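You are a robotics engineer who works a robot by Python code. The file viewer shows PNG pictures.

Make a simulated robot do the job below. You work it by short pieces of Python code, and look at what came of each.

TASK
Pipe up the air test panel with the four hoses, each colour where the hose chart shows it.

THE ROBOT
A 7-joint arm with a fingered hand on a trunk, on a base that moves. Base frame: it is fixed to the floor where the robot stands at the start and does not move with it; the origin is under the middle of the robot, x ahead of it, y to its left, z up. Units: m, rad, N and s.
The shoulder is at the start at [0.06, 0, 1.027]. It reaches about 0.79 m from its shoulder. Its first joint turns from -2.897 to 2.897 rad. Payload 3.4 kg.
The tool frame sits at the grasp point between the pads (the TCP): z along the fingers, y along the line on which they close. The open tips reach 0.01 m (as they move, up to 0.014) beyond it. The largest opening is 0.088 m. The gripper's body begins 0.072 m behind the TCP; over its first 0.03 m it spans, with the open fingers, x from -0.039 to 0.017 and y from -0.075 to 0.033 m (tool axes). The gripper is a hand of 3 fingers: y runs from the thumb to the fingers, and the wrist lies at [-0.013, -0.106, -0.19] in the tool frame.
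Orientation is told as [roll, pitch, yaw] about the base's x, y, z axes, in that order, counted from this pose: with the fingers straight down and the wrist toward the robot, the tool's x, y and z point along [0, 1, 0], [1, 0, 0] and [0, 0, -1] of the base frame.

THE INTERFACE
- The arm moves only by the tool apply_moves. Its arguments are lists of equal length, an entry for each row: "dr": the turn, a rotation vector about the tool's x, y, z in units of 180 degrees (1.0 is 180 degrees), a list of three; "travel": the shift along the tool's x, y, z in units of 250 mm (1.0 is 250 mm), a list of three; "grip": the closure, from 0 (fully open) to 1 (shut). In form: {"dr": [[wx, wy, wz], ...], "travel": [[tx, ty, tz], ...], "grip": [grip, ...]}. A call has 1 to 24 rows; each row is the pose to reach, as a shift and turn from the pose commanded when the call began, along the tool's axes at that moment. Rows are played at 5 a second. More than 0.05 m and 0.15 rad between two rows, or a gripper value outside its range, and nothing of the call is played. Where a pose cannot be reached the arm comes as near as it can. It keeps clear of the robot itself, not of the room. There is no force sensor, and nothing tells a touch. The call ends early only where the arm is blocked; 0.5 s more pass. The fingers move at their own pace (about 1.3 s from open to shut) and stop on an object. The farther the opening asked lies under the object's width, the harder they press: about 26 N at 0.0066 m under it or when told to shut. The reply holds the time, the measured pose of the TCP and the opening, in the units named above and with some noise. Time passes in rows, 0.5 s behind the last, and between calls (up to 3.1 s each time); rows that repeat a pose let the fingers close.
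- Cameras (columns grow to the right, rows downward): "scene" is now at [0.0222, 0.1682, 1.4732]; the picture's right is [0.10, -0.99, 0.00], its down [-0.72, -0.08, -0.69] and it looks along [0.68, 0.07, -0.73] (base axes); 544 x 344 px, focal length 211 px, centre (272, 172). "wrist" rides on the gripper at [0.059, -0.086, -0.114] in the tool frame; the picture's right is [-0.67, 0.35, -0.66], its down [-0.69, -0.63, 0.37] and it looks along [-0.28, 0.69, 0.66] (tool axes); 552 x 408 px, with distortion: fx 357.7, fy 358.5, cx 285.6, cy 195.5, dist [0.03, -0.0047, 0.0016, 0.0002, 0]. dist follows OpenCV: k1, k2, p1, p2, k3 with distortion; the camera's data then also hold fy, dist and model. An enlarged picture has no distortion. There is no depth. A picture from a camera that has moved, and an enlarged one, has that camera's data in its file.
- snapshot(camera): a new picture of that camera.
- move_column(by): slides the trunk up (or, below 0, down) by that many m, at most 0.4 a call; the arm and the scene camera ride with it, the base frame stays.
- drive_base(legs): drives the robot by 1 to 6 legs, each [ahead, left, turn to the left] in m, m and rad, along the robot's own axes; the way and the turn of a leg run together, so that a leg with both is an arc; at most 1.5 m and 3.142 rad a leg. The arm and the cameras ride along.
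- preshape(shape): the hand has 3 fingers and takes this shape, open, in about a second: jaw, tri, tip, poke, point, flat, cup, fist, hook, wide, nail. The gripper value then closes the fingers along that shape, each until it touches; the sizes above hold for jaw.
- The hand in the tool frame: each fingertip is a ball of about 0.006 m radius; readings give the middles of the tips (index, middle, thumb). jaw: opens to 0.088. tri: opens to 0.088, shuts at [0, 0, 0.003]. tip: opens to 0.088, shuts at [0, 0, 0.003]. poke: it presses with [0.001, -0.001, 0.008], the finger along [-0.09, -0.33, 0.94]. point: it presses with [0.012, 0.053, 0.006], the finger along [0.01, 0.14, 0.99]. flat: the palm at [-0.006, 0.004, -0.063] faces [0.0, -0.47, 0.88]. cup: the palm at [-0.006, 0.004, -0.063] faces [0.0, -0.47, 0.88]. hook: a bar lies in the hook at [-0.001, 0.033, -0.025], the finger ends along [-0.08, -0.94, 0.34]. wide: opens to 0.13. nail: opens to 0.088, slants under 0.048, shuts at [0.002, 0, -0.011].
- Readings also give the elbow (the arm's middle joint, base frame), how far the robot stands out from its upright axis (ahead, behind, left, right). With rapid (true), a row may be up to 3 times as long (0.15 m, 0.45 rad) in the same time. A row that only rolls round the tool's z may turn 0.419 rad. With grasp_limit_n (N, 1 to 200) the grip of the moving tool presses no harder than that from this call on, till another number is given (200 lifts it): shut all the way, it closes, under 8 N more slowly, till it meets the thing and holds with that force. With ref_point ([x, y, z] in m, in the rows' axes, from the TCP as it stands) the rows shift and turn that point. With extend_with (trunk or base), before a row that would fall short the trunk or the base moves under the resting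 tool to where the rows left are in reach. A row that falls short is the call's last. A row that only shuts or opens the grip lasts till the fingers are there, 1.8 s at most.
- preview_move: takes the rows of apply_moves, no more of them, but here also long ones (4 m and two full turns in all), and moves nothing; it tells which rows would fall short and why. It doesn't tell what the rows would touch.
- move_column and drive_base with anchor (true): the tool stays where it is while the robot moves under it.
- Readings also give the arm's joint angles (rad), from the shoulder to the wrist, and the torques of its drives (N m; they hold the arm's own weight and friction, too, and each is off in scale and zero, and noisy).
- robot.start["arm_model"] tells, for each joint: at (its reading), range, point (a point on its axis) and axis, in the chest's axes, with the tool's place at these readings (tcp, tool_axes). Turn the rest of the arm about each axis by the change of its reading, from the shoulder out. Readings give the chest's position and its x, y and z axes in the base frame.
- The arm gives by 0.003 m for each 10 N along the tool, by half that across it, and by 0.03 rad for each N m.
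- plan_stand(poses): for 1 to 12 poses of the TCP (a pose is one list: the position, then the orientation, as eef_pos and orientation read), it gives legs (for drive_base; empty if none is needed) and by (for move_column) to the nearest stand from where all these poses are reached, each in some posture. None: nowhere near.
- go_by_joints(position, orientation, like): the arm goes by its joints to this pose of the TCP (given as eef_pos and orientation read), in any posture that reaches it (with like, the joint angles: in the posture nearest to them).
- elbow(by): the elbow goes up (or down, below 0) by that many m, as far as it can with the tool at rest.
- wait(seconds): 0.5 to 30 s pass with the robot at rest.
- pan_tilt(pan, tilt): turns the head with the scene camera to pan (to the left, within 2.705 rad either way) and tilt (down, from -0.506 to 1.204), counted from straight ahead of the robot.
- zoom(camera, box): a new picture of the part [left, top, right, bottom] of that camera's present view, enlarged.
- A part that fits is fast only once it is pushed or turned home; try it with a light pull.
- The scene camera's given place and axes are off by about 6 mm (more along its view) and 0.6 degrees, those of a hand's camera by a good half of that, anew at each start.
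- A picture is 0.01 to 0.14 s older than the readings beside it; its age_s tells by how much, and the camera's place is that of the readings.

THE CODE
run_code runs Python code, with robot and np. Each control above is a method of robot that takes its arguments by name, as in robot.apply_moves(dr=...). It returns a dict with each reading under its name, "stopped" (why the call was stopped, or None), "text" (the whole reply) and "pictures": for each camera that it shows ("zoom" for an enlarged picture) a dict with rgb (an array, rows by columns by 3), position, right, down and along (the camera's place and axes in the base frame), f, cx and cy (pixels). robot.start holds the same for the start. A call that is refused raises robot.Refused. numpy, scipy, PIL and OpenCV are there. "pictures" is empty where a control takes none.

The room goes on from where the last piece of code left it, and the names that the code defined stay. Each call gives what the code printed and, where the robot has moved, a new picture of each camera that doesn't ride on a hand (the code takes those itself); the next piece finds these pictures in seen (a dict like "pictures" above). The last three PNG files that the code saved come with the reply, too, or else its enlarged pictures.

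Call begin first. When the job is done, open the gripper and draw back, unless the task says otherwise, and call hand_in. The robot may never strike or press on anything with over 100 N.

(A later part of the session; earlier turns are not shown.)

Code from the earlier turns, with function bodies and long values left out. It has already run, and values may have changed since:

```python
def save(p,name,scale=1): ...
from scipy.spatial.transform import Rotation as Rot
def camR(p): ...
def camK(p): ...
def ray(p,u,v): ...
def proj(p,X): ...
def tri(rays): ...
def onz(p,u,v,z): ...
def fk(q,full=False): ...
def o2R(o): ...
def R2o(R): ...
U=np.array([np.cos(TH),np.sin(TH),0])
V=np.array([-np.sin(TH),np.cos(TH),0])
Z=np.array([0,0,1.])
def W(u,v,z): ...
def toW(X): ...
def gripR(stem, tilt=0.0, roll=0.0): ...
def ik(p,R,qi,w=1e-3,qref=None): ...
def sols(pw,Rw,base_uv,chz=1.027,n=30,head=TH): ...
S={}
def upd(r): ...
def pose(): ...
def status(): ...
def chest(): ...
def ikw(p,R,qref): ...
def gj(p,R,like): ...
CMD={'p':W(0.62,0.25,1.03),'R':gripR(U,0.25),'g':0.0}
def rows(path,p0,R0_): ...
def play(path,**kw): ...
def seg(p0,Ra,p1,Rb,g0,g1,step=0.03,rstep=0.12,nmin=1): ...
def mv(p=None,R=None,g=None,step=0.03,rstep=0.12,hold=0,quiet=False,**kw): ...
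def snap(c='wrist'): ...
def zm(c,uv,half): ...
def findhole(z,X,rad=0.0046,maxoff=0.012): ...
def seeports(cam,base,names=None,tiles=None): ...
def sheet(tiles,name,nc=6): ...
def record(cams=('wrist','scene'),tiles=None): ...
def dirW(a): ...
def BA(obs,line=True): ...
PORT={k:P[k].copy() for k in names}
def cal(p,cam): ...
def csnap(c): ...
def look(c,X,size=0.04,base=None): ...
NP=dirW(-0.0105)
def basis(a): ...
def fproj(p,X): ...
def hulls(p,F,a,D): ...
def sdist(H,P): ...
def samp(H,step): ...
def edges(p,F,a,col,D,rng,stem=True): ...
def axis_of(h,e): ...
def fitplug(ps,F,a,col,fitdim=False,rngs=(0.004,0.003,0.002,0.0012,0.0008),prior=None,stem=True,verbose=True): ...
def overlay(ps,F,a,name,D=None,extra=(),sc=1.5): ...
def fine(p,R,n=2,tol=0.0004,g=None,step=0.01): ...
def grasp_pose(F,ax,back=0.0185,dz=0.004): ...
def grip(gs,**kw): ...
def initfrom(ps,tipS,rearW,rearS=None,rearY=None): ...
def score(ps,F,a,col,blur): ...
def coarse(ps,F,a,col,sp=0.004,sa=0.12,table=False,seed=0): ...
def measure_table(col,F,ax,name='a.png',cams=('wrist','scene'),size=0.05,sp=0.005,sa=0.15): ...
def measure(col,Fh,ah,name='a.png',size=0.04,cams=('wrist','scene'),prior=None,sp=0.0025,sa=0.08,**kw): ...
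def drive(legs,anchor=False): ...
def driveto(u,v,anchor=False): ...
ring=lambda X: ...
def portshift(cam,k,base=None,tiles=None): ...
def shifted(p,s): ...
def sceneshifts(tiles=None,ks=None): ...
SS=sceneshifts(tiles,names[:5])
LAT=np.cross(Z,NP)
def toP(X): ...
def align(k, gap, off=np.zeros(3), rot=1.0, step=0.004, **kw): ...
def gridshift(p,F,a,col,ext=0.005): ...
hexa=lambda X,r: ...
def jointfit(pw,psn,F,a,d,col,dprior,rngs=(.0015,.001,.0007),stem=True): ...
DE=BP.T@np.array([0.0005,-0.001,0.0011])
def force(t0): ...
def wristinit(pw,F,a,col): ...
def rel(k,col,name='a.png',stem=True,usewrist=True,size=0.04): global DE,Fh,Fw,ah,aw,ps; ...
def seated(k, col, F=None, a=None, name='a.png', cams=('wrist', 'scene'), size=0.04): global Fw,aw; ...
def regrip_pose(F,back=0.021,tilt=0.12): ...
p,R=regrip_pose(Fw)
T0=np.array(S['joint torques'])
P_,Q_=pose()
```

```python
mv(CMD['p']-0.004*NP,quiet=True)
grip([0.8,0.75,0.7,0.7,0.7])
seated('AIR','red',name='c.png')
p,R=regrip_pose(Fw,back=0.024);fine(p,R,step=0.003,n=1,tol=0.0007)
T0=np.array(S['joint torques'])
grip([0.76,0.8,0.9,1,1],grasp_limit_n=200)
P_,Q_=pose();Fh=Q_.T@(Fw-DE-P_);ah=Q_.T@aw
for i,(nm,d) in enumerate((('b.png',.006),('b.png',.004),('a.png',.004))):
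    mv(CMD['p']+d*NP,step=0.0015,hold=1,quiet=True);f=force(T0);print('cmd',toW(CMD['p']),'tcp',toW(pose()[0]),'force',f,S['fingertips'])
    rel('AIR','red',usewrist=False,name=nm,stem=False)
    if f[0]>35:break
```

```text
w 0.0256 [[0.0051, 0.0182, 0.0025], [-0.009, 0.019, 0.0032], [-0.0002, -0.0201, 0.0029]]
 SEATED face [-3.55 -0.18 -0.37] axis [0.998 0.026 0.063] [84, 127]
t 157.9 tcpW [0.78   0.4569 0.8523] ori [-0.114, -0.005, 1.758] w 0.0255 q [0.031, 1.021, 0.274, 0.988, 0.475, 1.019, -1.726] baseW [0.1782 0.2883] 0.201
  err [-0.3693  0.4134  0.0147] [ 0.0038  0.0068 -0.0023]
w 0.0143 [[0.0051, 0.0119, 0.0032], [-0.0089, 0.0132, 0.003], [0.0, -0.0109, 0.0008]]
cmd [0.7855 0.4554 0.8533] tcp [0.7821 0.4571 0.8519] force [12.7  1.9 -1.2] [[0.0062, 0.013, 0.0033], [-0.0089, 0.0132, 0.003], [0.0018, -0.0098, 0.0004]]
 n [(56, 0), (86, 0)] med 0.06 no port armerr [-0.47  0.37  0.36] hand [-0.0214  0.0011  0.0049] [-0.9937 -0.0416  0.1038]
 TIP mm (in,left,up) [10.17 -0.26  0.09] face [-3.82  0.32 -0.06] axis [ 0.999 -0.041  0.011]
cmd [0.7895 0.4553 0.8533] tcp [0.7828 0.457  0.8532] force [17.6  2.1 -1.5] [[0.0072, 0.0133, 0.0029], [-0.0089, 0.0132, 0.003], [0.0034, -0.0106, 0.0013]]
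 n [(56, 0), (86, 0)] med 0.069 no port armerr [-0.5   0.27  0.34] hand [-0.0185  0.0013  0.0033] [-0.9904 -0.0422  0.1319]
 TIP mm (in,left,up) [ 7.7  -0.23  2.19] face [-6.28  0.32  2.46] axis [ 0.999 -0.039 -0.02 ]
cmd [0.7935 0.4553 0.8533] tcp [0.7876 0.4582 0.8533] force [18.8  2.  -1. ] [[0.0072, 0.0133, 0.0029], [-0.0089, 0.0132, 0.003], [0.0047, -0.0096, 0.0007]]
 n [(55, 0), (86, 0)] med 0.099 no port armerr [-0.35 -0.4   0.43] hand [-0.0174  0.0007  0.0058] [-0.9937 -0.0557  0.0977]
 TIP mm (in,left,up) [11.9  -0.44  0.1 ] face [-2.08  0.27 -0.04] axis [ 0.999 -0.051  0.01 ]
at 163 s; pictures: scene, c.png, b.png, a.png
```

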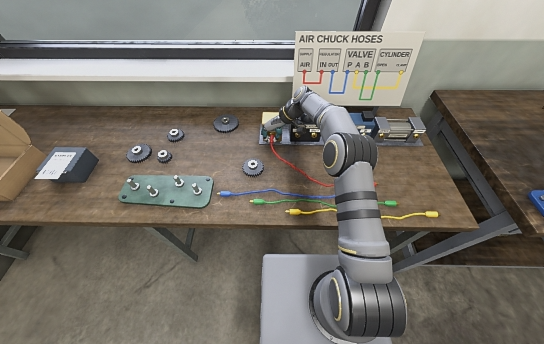

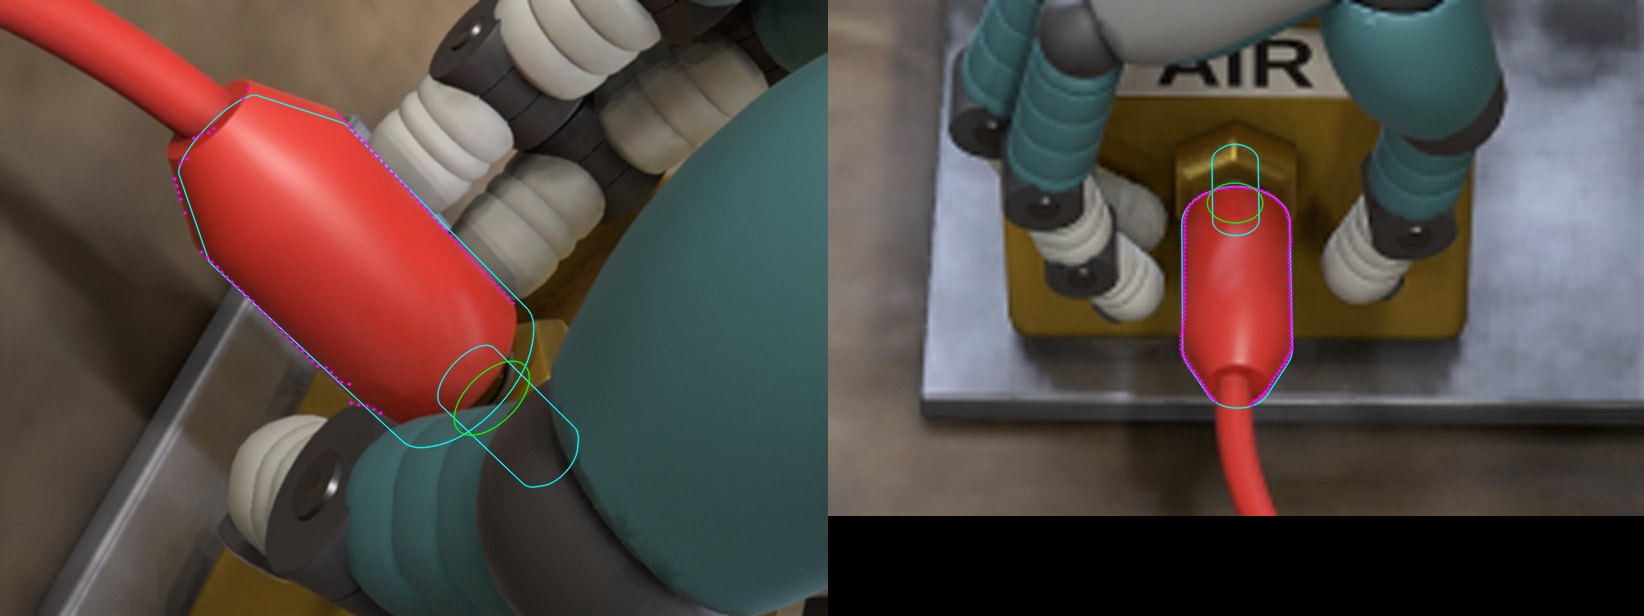

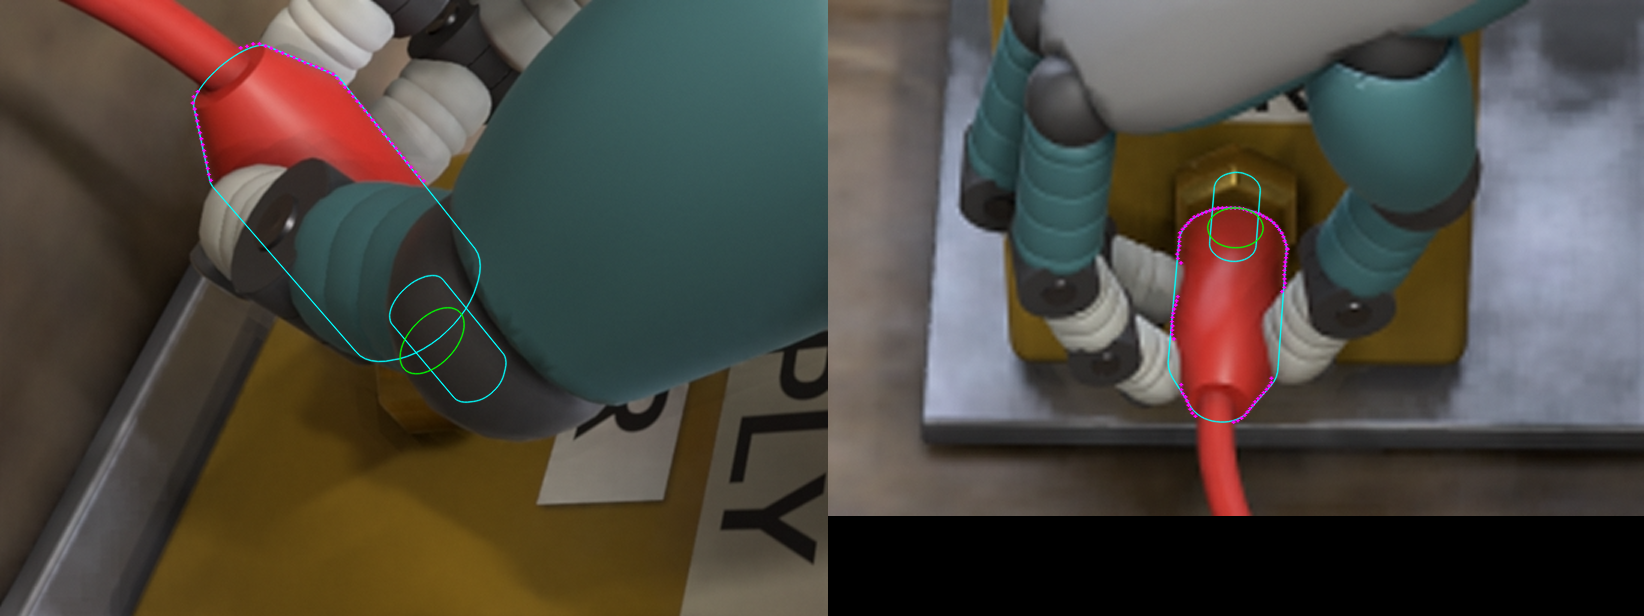

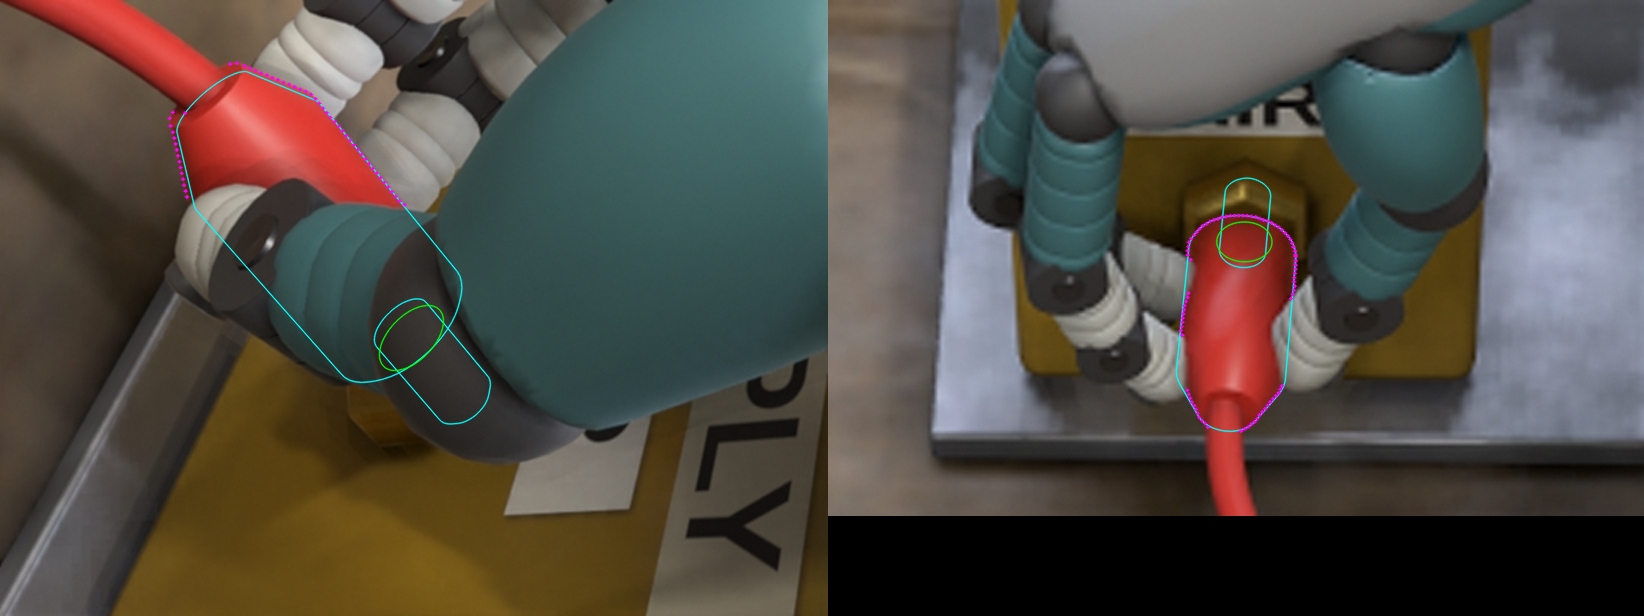

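```python
def depth(k,col,name=None,size=0.035):
    # scene-only: plug on the hole's axis
    global Fw,aw
    p=shifted(look('scene',PORT[k]-0.012*NP,size),SS[k])
    def pri(F,a):
        X=F+a*((PORT[k]-F)@NP+0.002)/(a@NP)-PORT[k];return np.r_[np.array([X@LAT,X@Z])/0.0001,a[2]/0.05]
    cand=[(PORT[k]+s*a_,a_) for s in np.arange(-0.012,0.0021,0.001) for a_ in [(NP+t*LAT)/np.hypot(1,t) for t in(-.05,0,.05)]]
    F,a=cand[int(np.argmax([score([p],f,a_,col,0.0005) for f,a_ in cand]))]
    F,a,_=fitplug([p],F,a,col,rngs=(.0015,.001,.0007),prior=pri,stem=False,verbose=False)
    if name:overlay([p],F,a,name,extra=[ring(PORT[k])])
    Fw,aw=F,a;g=toP(F-PORT[k]);print('  DEPTH face',(g*1000).round(2),'axis',toP(a).round(3),len(p['_E'][0]));return g[0]
depth('AIR','red')
for i in range(3):
    mv(CMD['p']+0.003*NP-(0.001 if i==0 else 0)*LAT,step=0.001,hold=1,quiet=True);f=force(T0);print('cmd',toW(CMD['p']),'tcp',toW(pose()[0]),'force',f,S['fingertips'])
    depth('AIR','red','a.png')
    if f[0]>32:break
```

```text
DEPTH face [-2.24  0.22  0.02] axis [ 0.999 -0.05  -0.004] 85
cmd [0.7965 0.4543 0.8533] tcp [0.7902 0.4576 0.8518] force [19.7  0.5 -1. ] [[0.0077, 0.013, 0.003], [-0.0089, 0.0132, 0.003], [0.0063, -0.01, 0.0006]]
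  DEPTH face [-0.68  0.18  0.01] axis [ 0.998 -0.064 -0.004] 85
cmd [0.7995 0.4542 0.8533] tcp [0.7924 0.4565 0.8538] force [23.2 -0.6 -1.5] [[0.0077, 0.013, 0.003], [-0.0089, 0.0132, 0.003], [0.0065, -0.0104, 0.0003]]
  DEPTH face [-0.61  0.17  0.02] axis [ 0.998 -0.06  -0.006] 85
cmd [0.8025 0.4542 0.8533] tcp [0.7946 0.4577 0.8544] force [25.2  1.6 -1.7] [[0.0077, 0.013, 0.003], [-0.0089, 0.0132, 0.003], [0.009, -0.01, 0.0014]]
  DEPTH face [-0.56  0.16  0.02] axis [ 0.998 -0.059 -0.006] 91
at 167 s; pictures: scene, a.png
```

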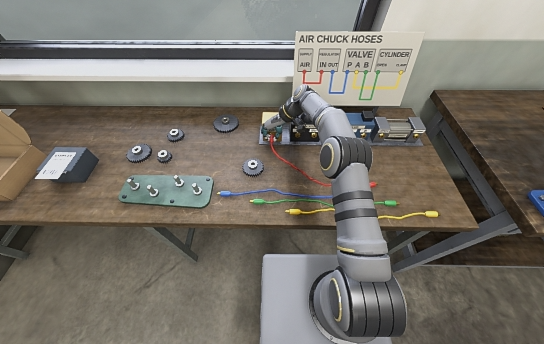

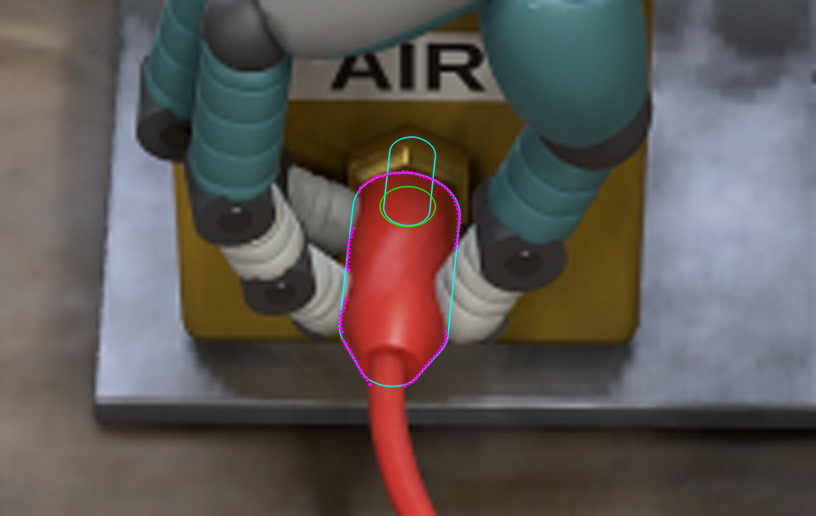

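```python
mv(CMD['p']-0.010*NP,step=0.003,quiet=True)
grip([0.85,0.8,0.75,0.7,0.7,0.7])
depth('AIR','red','c.png')
p,R=regrip_pose(Fw,back=0.017);fine(p,R,step=0.003,n=1,tol=0.0007)
grip([0.76,0.8,1,1],grasp_limit_n=8);T0=np.array(S['joint torques'])
for i in range(2):
    mv(CMD['p']-0.002*NP,step=0.001,hold=1,quiet=True);print('force',force(T0));depth('AIR','red')
grip([0.8,0.75,0.7,0.62,0.62,0.62])
mv(CMD['p']+0.05*Z-0.02*NP,step=0.01,hold=1)
depth('AIR','red','b.png')
save(look('wrist',PORT['AIR']-0.015*NP,0.05),'a.png',1.5)
```

```text
w 0.027 [[0.0045, 0.0188, 0.0022], [-0.01, 0.0183, 0.0023], [0.0008, -0.0201, 0.0018]]
  DEPTH face [-0.59  0.08  0.01] axis [ 1.    -0.03  -0.004] 124
t 171.3 tcpW [0.7895 0.4569 0.8525] ori [-0.118, 0.007, 1.756] w 0.0273 q [0.014, 1.065, 0.264, 0.904, 0.457, 1.047, -1.702] baseW [0.1782 0.2883] 0.201
  err [-0.545   0.166   0.0205] [-0.0073  0.0007 -0.0043]
w 0.0181 [[0.0054, 0.0124, 0.0024], [-0.0082, 0.0137, 0.0035], [0.0002, -0.0119, 0.0014]]
force [-2.9 -0.   0.9]
  DEPTH face [-0.41 -0.07  0.02] axis [ 1.     0.024 -0.008] 108
force [-4.7  0.5  0.2]
  DEPTH face [-0.38 -0.08  0.02] axis [ 1.     0.026 -0.009] 106
w 0.0325 [[0.0053, 0.0233, 0.0041], [-0.0091, 0.0222, 0.0039], [-0.0005, -0.0241, 0.0019]]
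t 179.4 tcpW [0.7642 0.4571 0.9027] ori [-0.118, 0.007, 1.755] w 0.0325 q [0.045, 0.862, 0.286, 1.1, 0.468, 1.044, -1.679] baseW [0.1782 0.2883] 0.201
  err [-0.4844  1.4549 -0.659 ] [-0.0053  0.0017 -0.0076]
  DEPTH face [-0.38 -0.08  0.01] axis [ 1.     0.026 -0.006] 125
at 179 s; pictures: scene, c.png, b.png, a.png
```

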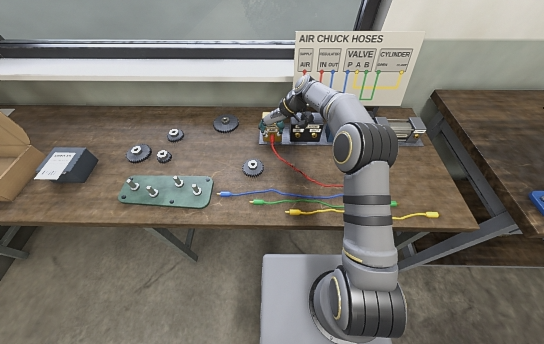

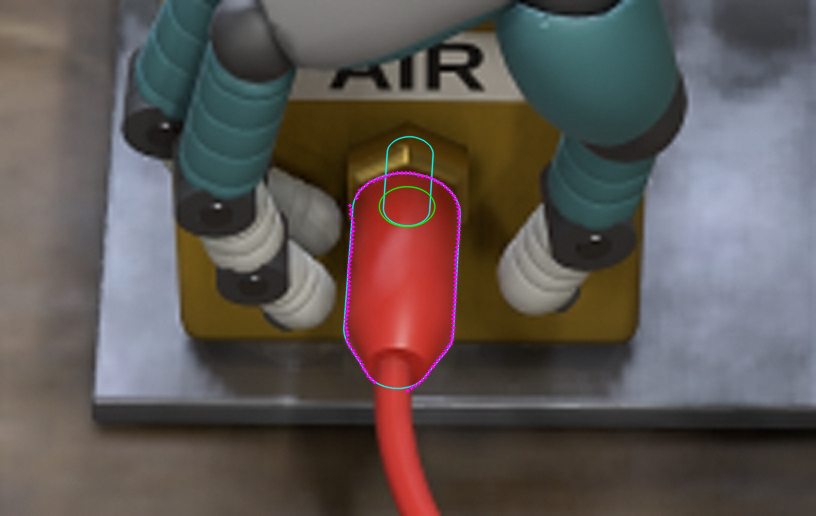

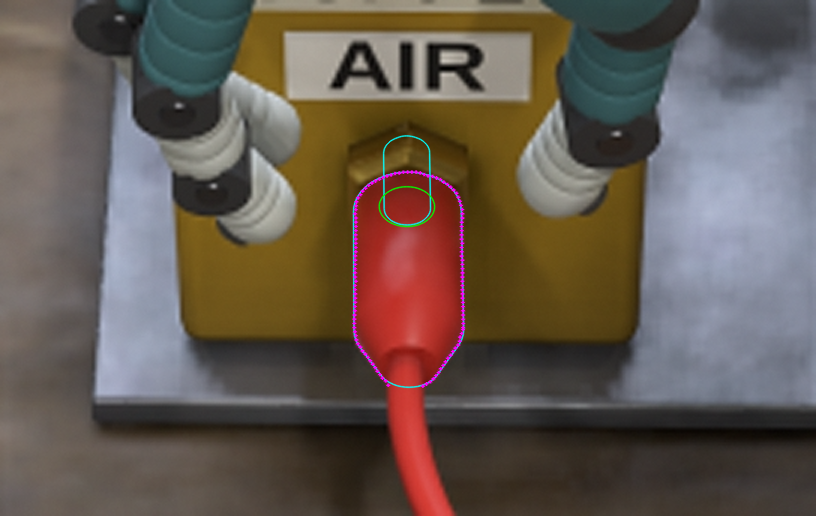

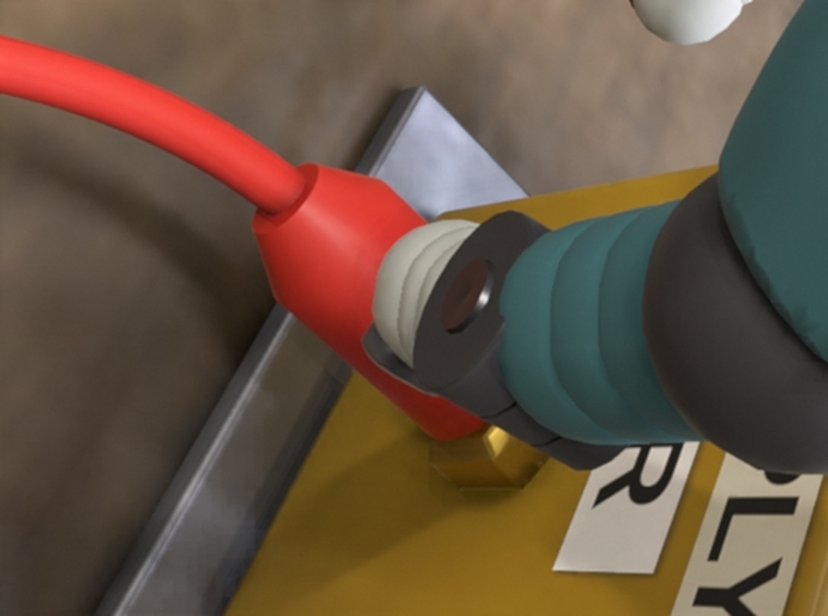

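```python
mv(W(0.70,0.40,0.96),step=0.02)
driveto(0.178,0.19)
mv(W(0.62,0.02,0.98),step=0.03,hold=1)
def overview(name='a.png',C=None,size=0.42):
    z=look('scene',W(0.66,0.2,0.81) if C is None else C,size);save(z,name,2);return z
ov=overview()
```

```text
t 181.2 tcpW [0.7006 0.4008 0.9581] ori [-0.119, 0.006, 1.755] w 0.0325 q [0.199, 0.503, 0.278, 1.494, 0.574, 1.084, -1.812] baseW [0.1782 0.2883] 0.201
  err [ 0.5925  0.8031 -1.9   ] [-0.0041  0.0009 -0.0076]
t 182.6 tcpW [0.7016 0.3022 0.9585] ori [-0.119, 0.006, 1.757] w 0.0325 q [0.199, 0.504, 0.278, 1.492, 0.572, 1.086, -1.81] baseW [0.1755 0.1929] 0.206
t 185.6 tcpW [0.6184 0.0227 0.9801] ori [-0.119, 0.006, 1.756] w 0.0325 q [0.714, 0.501, 0.098, 1.408, 0.531, 1.548, -2.313] baseW [0.1755 0.193 ] 0.206
  err [-1.565   2.6882  0.1   ] [-0.0041  0.0009 -0.0086]
at 186 s; pictures: scene, a.png
```

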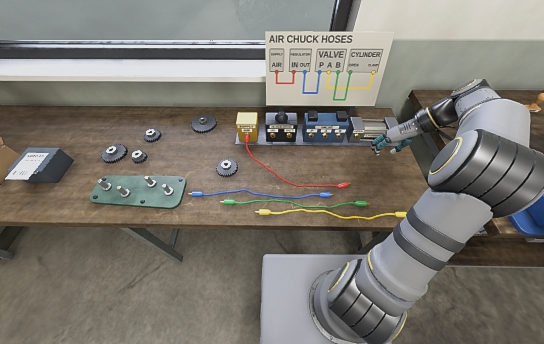

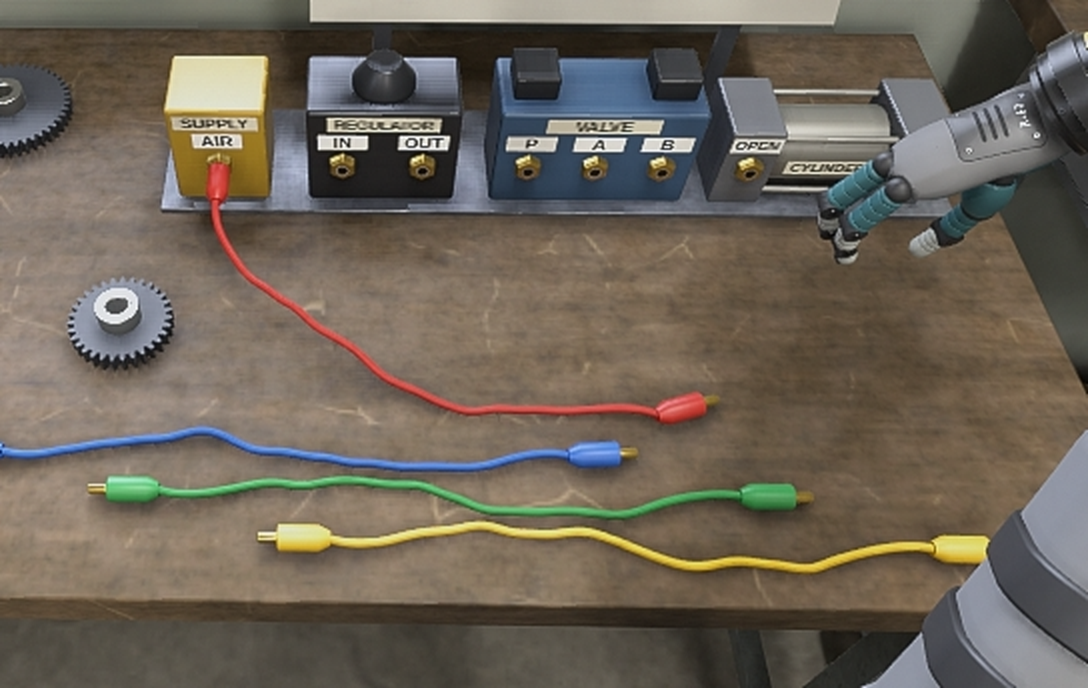

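```python
SS=sceneshifts()
def fromov(z,face,rear,sc=2):
    F=onz(z,face[0]/sc,face[1]/sc,0.809);Rr=onz(z,rear[0]/sc,rear[1]/sc,0.809);a=(F-Rr)/np.linalg.norm(F-Rr)
    print('F',toW(F),'head',np.arctan2(a@V,a@U),'len',np.linalg.norm(F-Rr));return (F+Rr)/2+0.018*a,a
F,ax=fromov(ov,(704,402),(658,413))
def pv(p,R):
    r=robot.preview_move(**rows(seg(CMD['p'],CMD['R'],p,R,CMD['g'],CMD['g'],0.05,0.15),CMD['p'],CMD['R']));print(r['text'].split('\n')[0][:400]);return r['text'].startswith('every')
gp,gR=grasp_pose(F,ax,back=0.018,dz=0.0015)
if pv(gp+0.075*Z,gR):
    mv(gp+0.075*Z,gR,g=0.58,hold=2)
    F,ax,ps=measure_table('red',F,ax,'a.png',sp=0.003,sa=0.08)
```

```text
IN [0.0274 0.1772 0.0286]
OUT [-0.0408 -0.0462 -0.0361]
P [-0.1042  0.0196 -0.1088]
A [-0.0033  0.2415 -0.0848]
B [-0.0793 -0.0558 -0.055 ]
OPEN [-0.0298  0.0143 -0.0374]
F [0.6082 0.0871 0.809 ] head -1.3062909840747996 len 0.03704452040524294
every row is in reach
t 188.3 tcpW [0.6011 0.1066 0.8836] ori [-0.118, 0.003, 0.455] w 0.036 q [0.541, 0.058, 0.168, 2.37, 1.166, 0.295, -1.735] baseW [0.1755 0.193 ] 0.206
  err [-2.2814  1.6743 -1.9   ] [ 0.0005  0.0036 -0.0095]
fit F [0.607  0.0891 0.8089] head -1.278 elev -0.000 n [(141, 35), (101, 0)] med res 0.042
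at 188 s; pictures: scene, a.png
```

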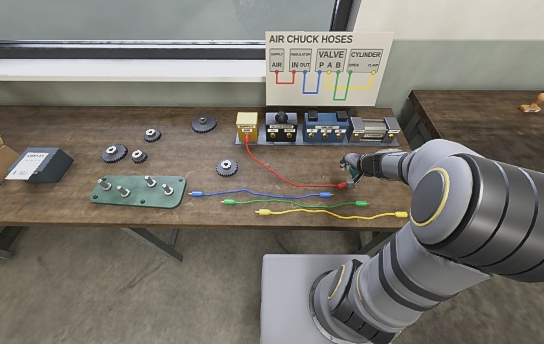

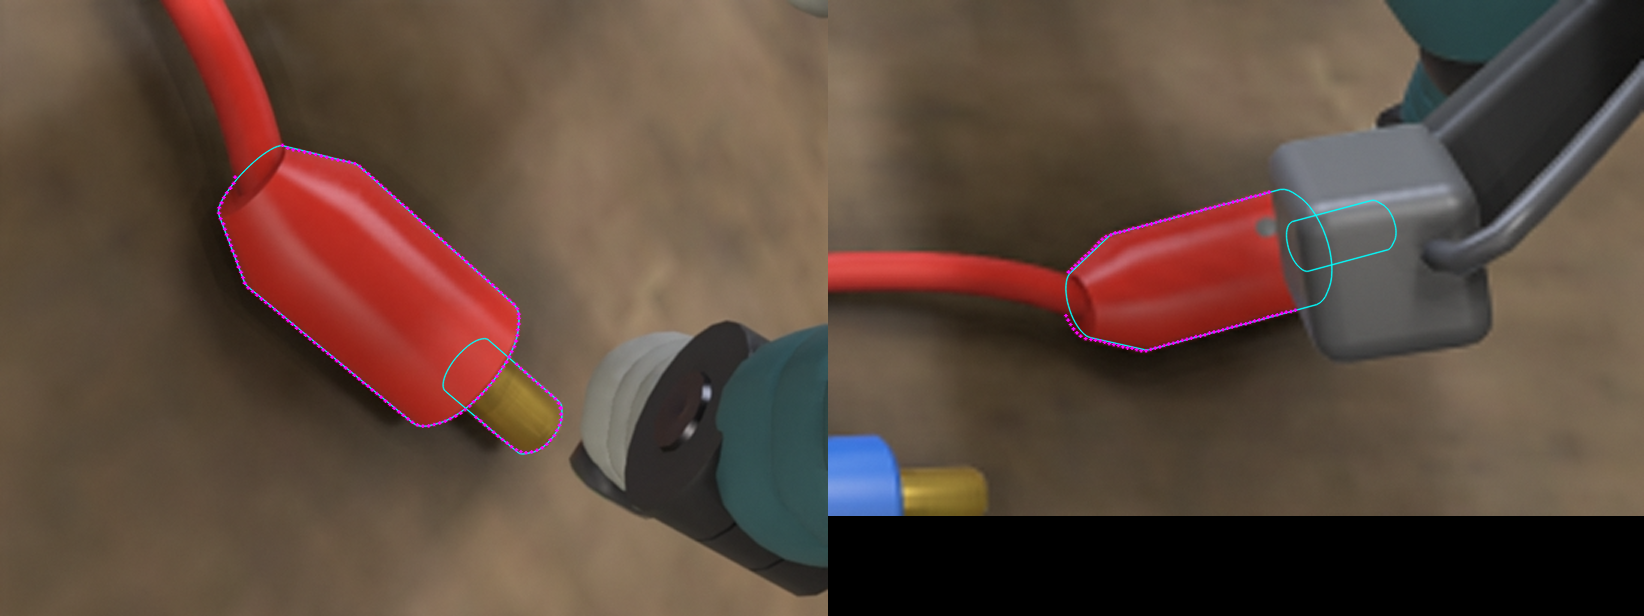

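```python
TILT=0.15
def pick(col,F,ax,back=0.019,g0=0.62,N=9,lift=0.04,roll=0.0):
    global Fh,ah
    gp,gR=grasp_pose(F,ax,back=back,dz=0.0016);gp=gp-0.001*gR[:,1]
    fine(gp+0.016*Z,gR,n=1,g=g0,tol=0.001)
    fine(gp,gR,step=0.005,n=1,tol=0.0008)
    grip([0.68,0.74,0.8,1,1,1],grasp_limit_n=N)
    P_,Q_=pose();Fh=Q_.T@(F-P_);ah=Q_.T@ax
    mv(CMD['p']+lift*Z,step=0.008,hold=1);print(S['fingertips'])
    inhand(col)
def inhand(col,name='a.png'):
    global Fh,ah
    P_,Q_=pose();F=P_+Q_@Fh;a=Q_@ah
    pw=look('wrist',F-0.006*a,0.048);F,a=wristinit(pw,F,a,col);Fh=Q_.T@(F-P_);ah=Q_.T@a
    pw.pop('_E',None);overlay([pw,look('scene',F,0.12)],F,a,name);print('in hand',Fh,ah)
pick('red',F,ax)
```

```text
t 190.7 tcpW [0.6024 0.1077 0.8278] ori [-0.146, 0.004, 0.489] w 0.0338 q [0.548, 0.253, 0.182, 2.388, 1.925, 0.258, -2.585] baseW [0.1755 0.193 ] 0.206
  err [1.7924 0.6512 1.3297] [ 0.0016  0.0054 -0.0038]
t 192.7 tcpW [0.5986 0.1082 0.8104] ori [-0.146, 0.001, 0.492] w 0.0342 q [0.497, 0.309, 0.124, 2.393, 2.103, 0.298, -2.772] baseW [0.1755 0.193 ] 0.206
  err [-1.9716  1.2101 -0.0703] [ 0.0031  0.0028 -0.0007]
w 0.0193 [[0.0037, 0.014, 0.003], [-0.0087, 0.0151, 0.0032], [0.0011, -0.0109, 0.0007]]
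t 196.1 tcpW [0.599  0.1073 0.8479] ori [-0.151, 0.004, 0.487] w 0.019 q [0.574, 0.166, 0.206, 2.398, 1.649, 0.244, -2.293] baseW [0.1755 0.193 ] 0.206
  err [-2.9235  2.4175 -2.3407] [-0.0065  0.0011 -0.0133]
[[0.0049, 0.0136, 0.0026], [-0.0108, 0.0152, 0.0031], [0.0009, -0.0124, 0.0009]]
in hand [-0.0209  0.002   0.0039] [-0.9956  0.0045  0.0938]
at 196 s; pictures: scene, a.png
```

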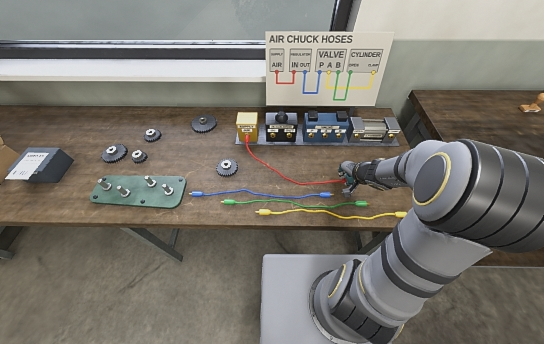

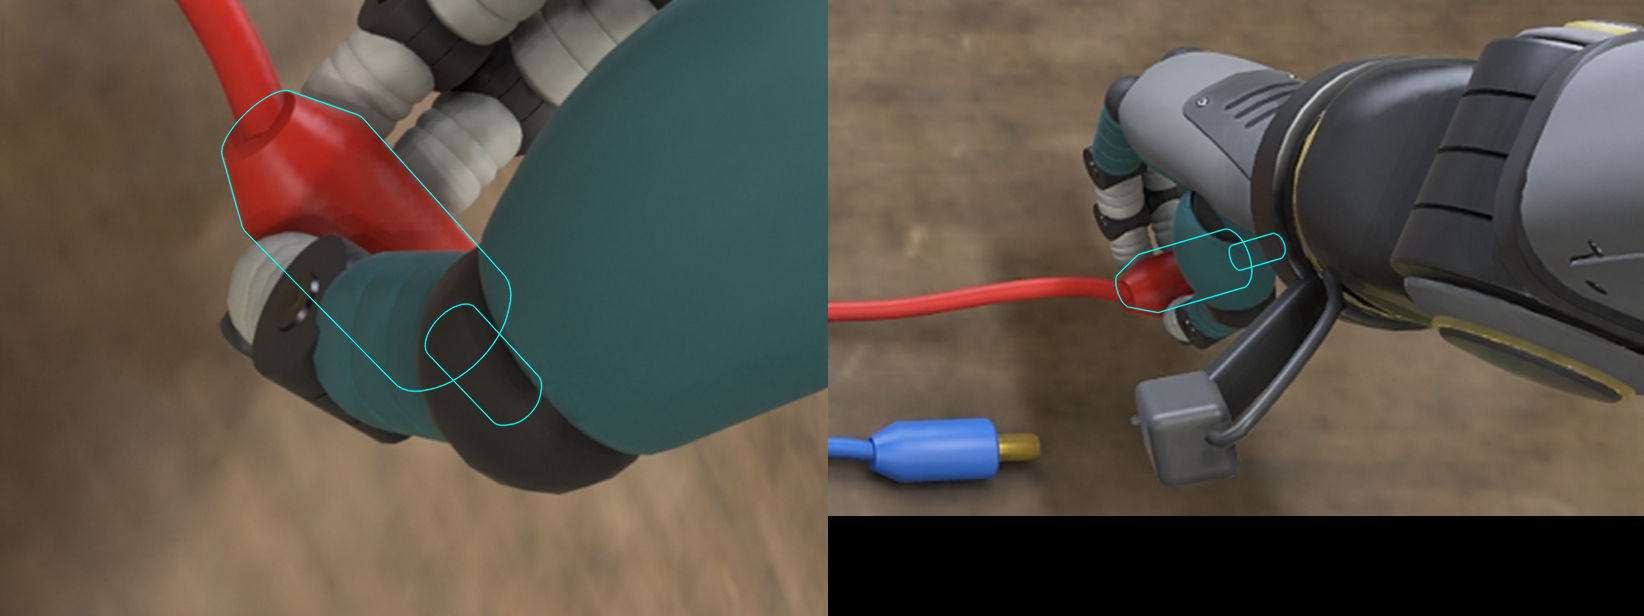

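```python
def front(k,gap=0.034):
    # tool pose that puts the held plug on the port's axis
    R=gripR(NP,0.1);a=R@ah;R=Rot.from_rotvec(np.cross(a,NP)).as_matrix()@R
    return PORT[k]-gap*NP-R@(Fh+0.014*ah),R
mv(W(0.66,0.16,0.865),gripR(dirW(-0.6),TILT),step=0.015,rstep=0.08,quiet=True)
mv(W(0.72,0.28,0.86),gripR(NP,TILT),step=0.015,rstep=0.08)
p,R=front('IN');mv(p,R,step=0.01,hold=2)
DE=np.zeros(3);rel('IN','red')
```

```text
t 201.1 tcpW [0.7182 0.2808 0.8574] ori [-0.146, 0.001, 1.75] w 0.0172 q [0.22, 0.716, 0.246, 1.511, 0.635, 0.909, -2.032] baseW [0.1755 0.193 ] 0.206
  err [-1.7949  0.8122 -2.6   ] [-0.0017  0.0037 -0.0103]
t 203.4 tcpW [0.7359 0.356  0.8499] ori [-0.096, 0.003, 1.743] w 0.0168 q [0.044, 0.836, 0.239, 1.325, 0.586, 0.901, -1.819] baseW [0.1755 0.193 ] 0.206
  err [-1.1867  0.7968 -2.1072] [-0.0026 -0.0026 -0.0128]
 n [(66, 0), (99, 24)] med 0.064 port seen armerr [-0.21  0.71 -0.39] hand [-0.0209  0.0027  0.0056] [-0.9905  0.0489  0.1282]
 TIP mm (in,left,up) [-35.21   2.28  -4.64] face [-49.2    1.84  -4.18] axis [ 0.999  0.031 -0.033]
at 203 s; pictures: scene, a.png
```

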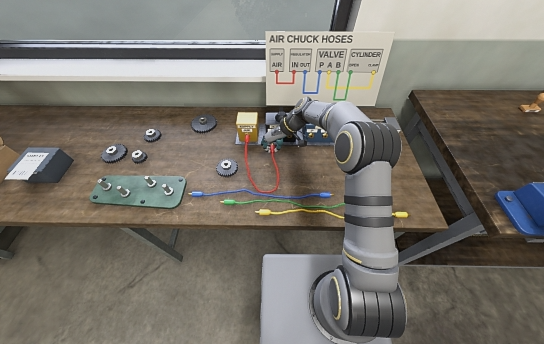

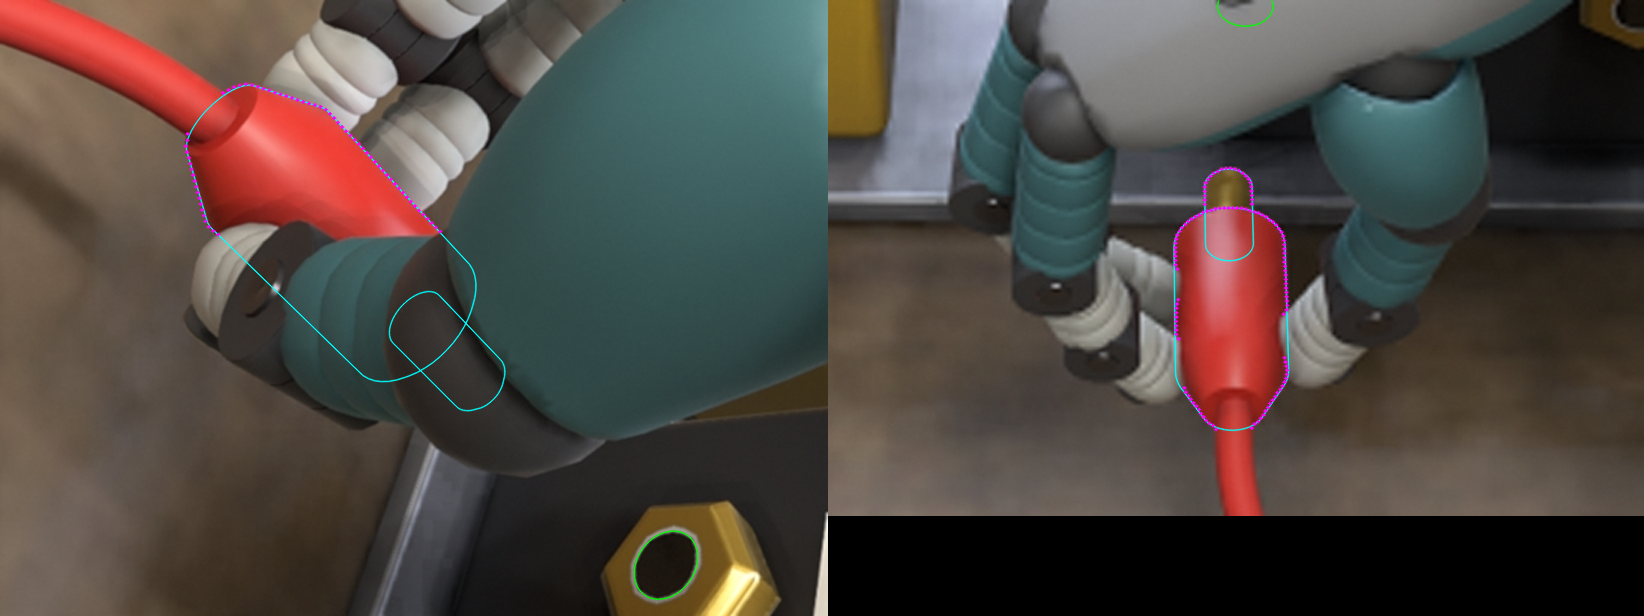

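```python
def tiperr(k):return toP(Fw+0.014*aw-PORT[k])
def approach(k,col,stem=True):
    align(k,0.027,rot=0.8,quiet=True);rel(k,col,name='c.png',stem=stem)
    align(k,0.008,rot=0.6,quiet=True);rel(k,col,name='b.png',usewrist=False,stem=stem)
    for i in range(3):
        align(k,0.003,rot=0.0,quiet=True);rel(k,col,name='a.png',usewrist=False,stem=stem)
        e=tiperr(k)
        if np.hypot(e[1],e[2])<0.0009:break
    status()
approach('IN','red')
```

```text
n [(65, 0), (103, 24)] med 0.078 port seen armerr [ 0.88 -0.41  1.27] hand [-0.019   0.0033  0.0072] [-0.9888  0.049   0.1407]
 TIP mm (in,left,up) [-26.33  -0.47  -0.96] face [-40.32  -0.62  -0.61] axis [ 1.     0.011 -0.025]
 n [(64, 0), (106, 21)] med 0.054 no port armerr [0.85 0.65 1.25] hand [-0.0182  0.0033  0.0051] [-0.9909  0.048   0.1257]
 TIP mm (in,left,up) [-8.14 -0.05  1.19] face [-22.14  -0.09   1.14] axis [1.    0.003 0.004]
 n [(38, 0), (104, 19)] med 0.079 no port armerr [0.83 0.29 1.23] hand [-0.0199  0.0029  0.0062] [-0.9911  0.0477  0.1241]
 TIP mm (in,left,up) [-4.04  0.13  0.13] face [-18.04   0.1    0.05] axis [1.    0.002 0.005]
t 206.9 tcpW [0.7667 0.3546 0.8525] ori [-0.13, 0.001, 1.715] w 0.0168 q [0.023, 0.916, 0.222, 1.169, 0.565, 0.92, -1.778] baseW [0.1755 0.193 ] 0.206
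at 207 s; pictures: scene, c.png, b.png, a.png
```

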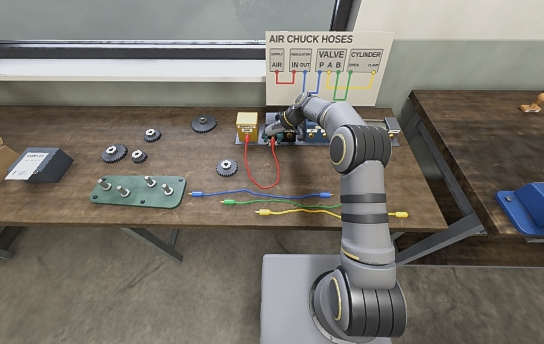

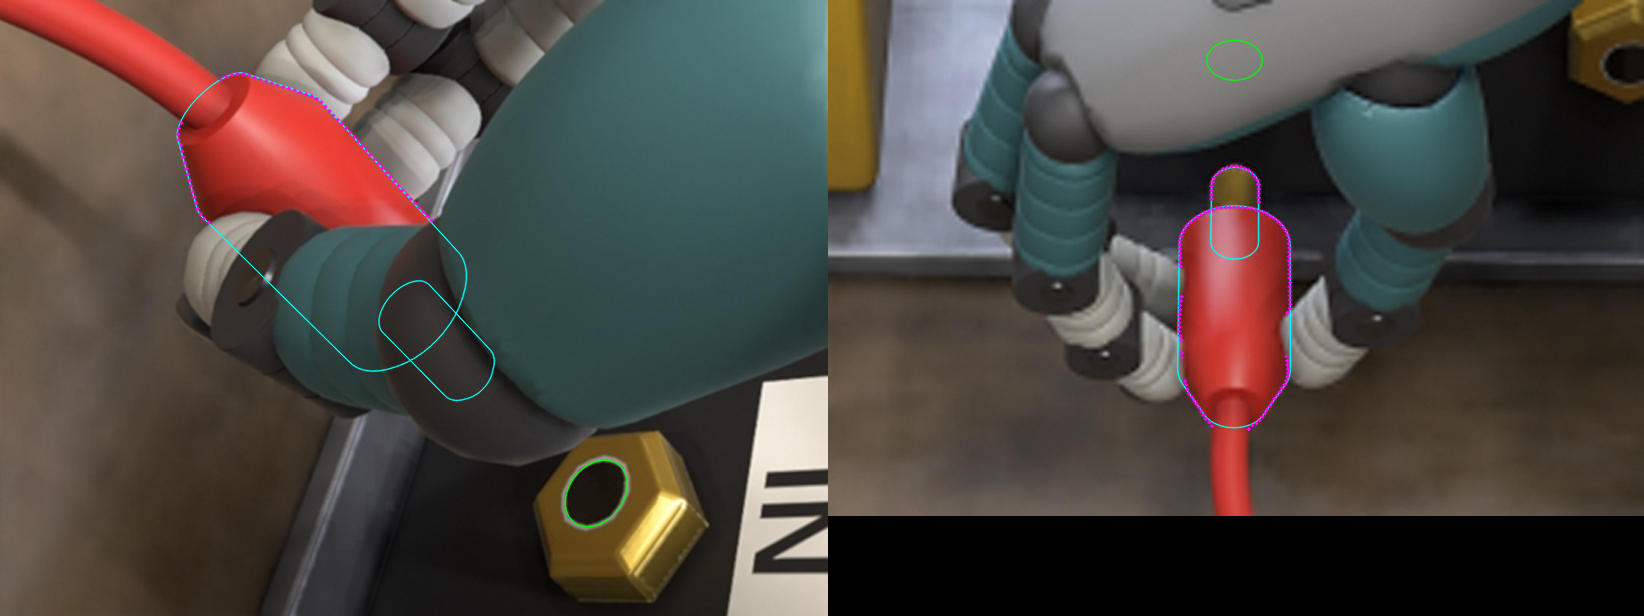

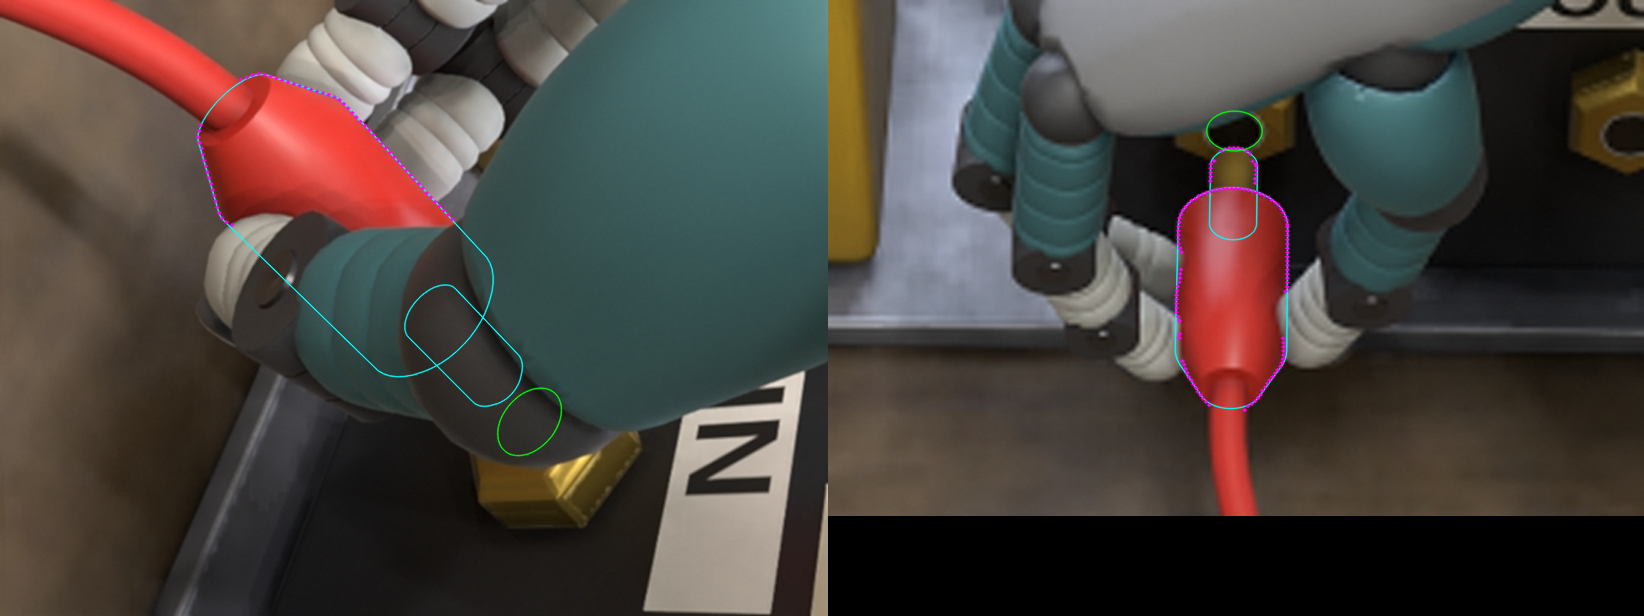

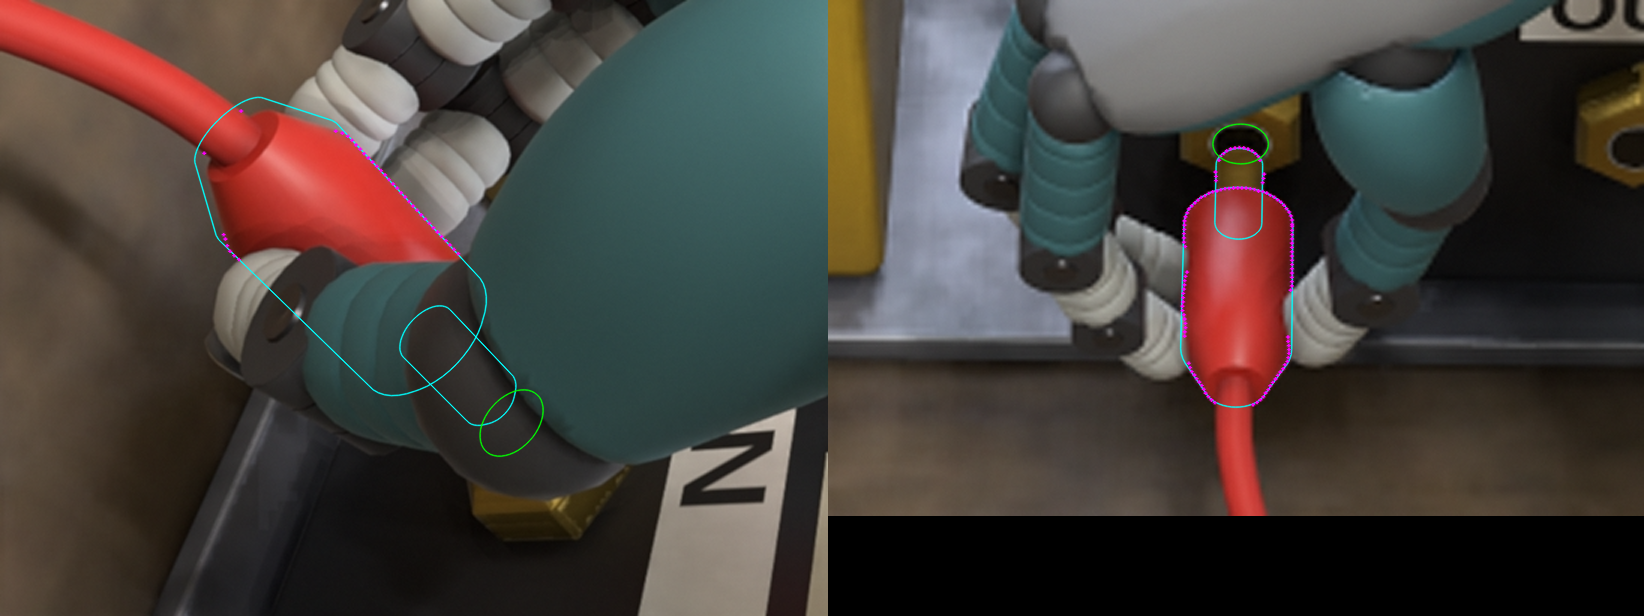

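```python
def feed(k,col,steps=(0.004,0.003,0.003),fmax=7):
    global T0
    T0=np.array(S['joint torques'])
    for d in steps:
        mv(CMD['p']+d*NP,step=0.001,hold=1,quiet=True);f=force(T0);print('tcp',toW(pose()[0]),'force',f)
        g=depth(k,col,'a.png')
        if f[0]>fmax:break
    return g
def depth(k,col,name=None,size=0.035):
    global Fw,aw
    p=shifted(look('scene',PORT[k]-0.014*NP,size),SS[k])
    def pri(F,a):
        X=F+a*(min(0.014,((PORT[k]-F)@NP+0.002)))/(a@NP)-PORT[k];return np.r_[np.array([X@LAT*0.2,X@Z])/0.0001,a[2]/0.08]
    cand=[(PORT[k]+s*a_,a_) for s in np.arange(-0.018,0.0021,0.001) for a_ in [(NP+t*LAT)/np.hypot(1,t) for t in(-.05,0,.05)]]
    F,a=cand[int(np.argmax([score([p],f,a_,col,0.0005) for f,a_ in cand]))]
    F,a,_=fitplug([p],F,a,col,rngs=(.002,.0015,.001,.0007),prior=pri,stem=False,verbose=False)
    if name:overlay([p],F,a,name,extra=[ring(PORT[k])])
    Fw,aw=F,a;g=toP(F-PORT[k]);print('  DEPTH face',(g*1000).round(2),'axis',toP(a).round(3),len(p['_E'][0]));return g[0]
feed('IN','red',(0.004,0.003,0.003,0.002))
```

```text
tcp [0.7723 0.3543 0.8527] force [-0.1  0.  -0.3]
  DEPTH face [-13.19  -0.19   0.01] axis [ 1.     0.006 -0.   ] 103
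tcp [0.7742 0.3531 0.8518] force [ 1.1 -1.   0.2]
  DEPTH face [-11.71  -0.09  -0.16] axis [1.    0.003 0.011] 110
tcp [0.7773 0.3535 0.8518] force [ 3.6 -0.4  0.1]
  DEPTH face [-10.12   0.32  -0.06] axis [ 1.    -0.022  0.005] 102
tcp [0.7808 0.3527 0.8517] force [ 3.9 -0.9 -0. ]
  DEPTH face [-8.24  0.27 -0.21] axis [ 1.    -0.019  0.021] 109
at 212 s; pictures: scene, a.png
```

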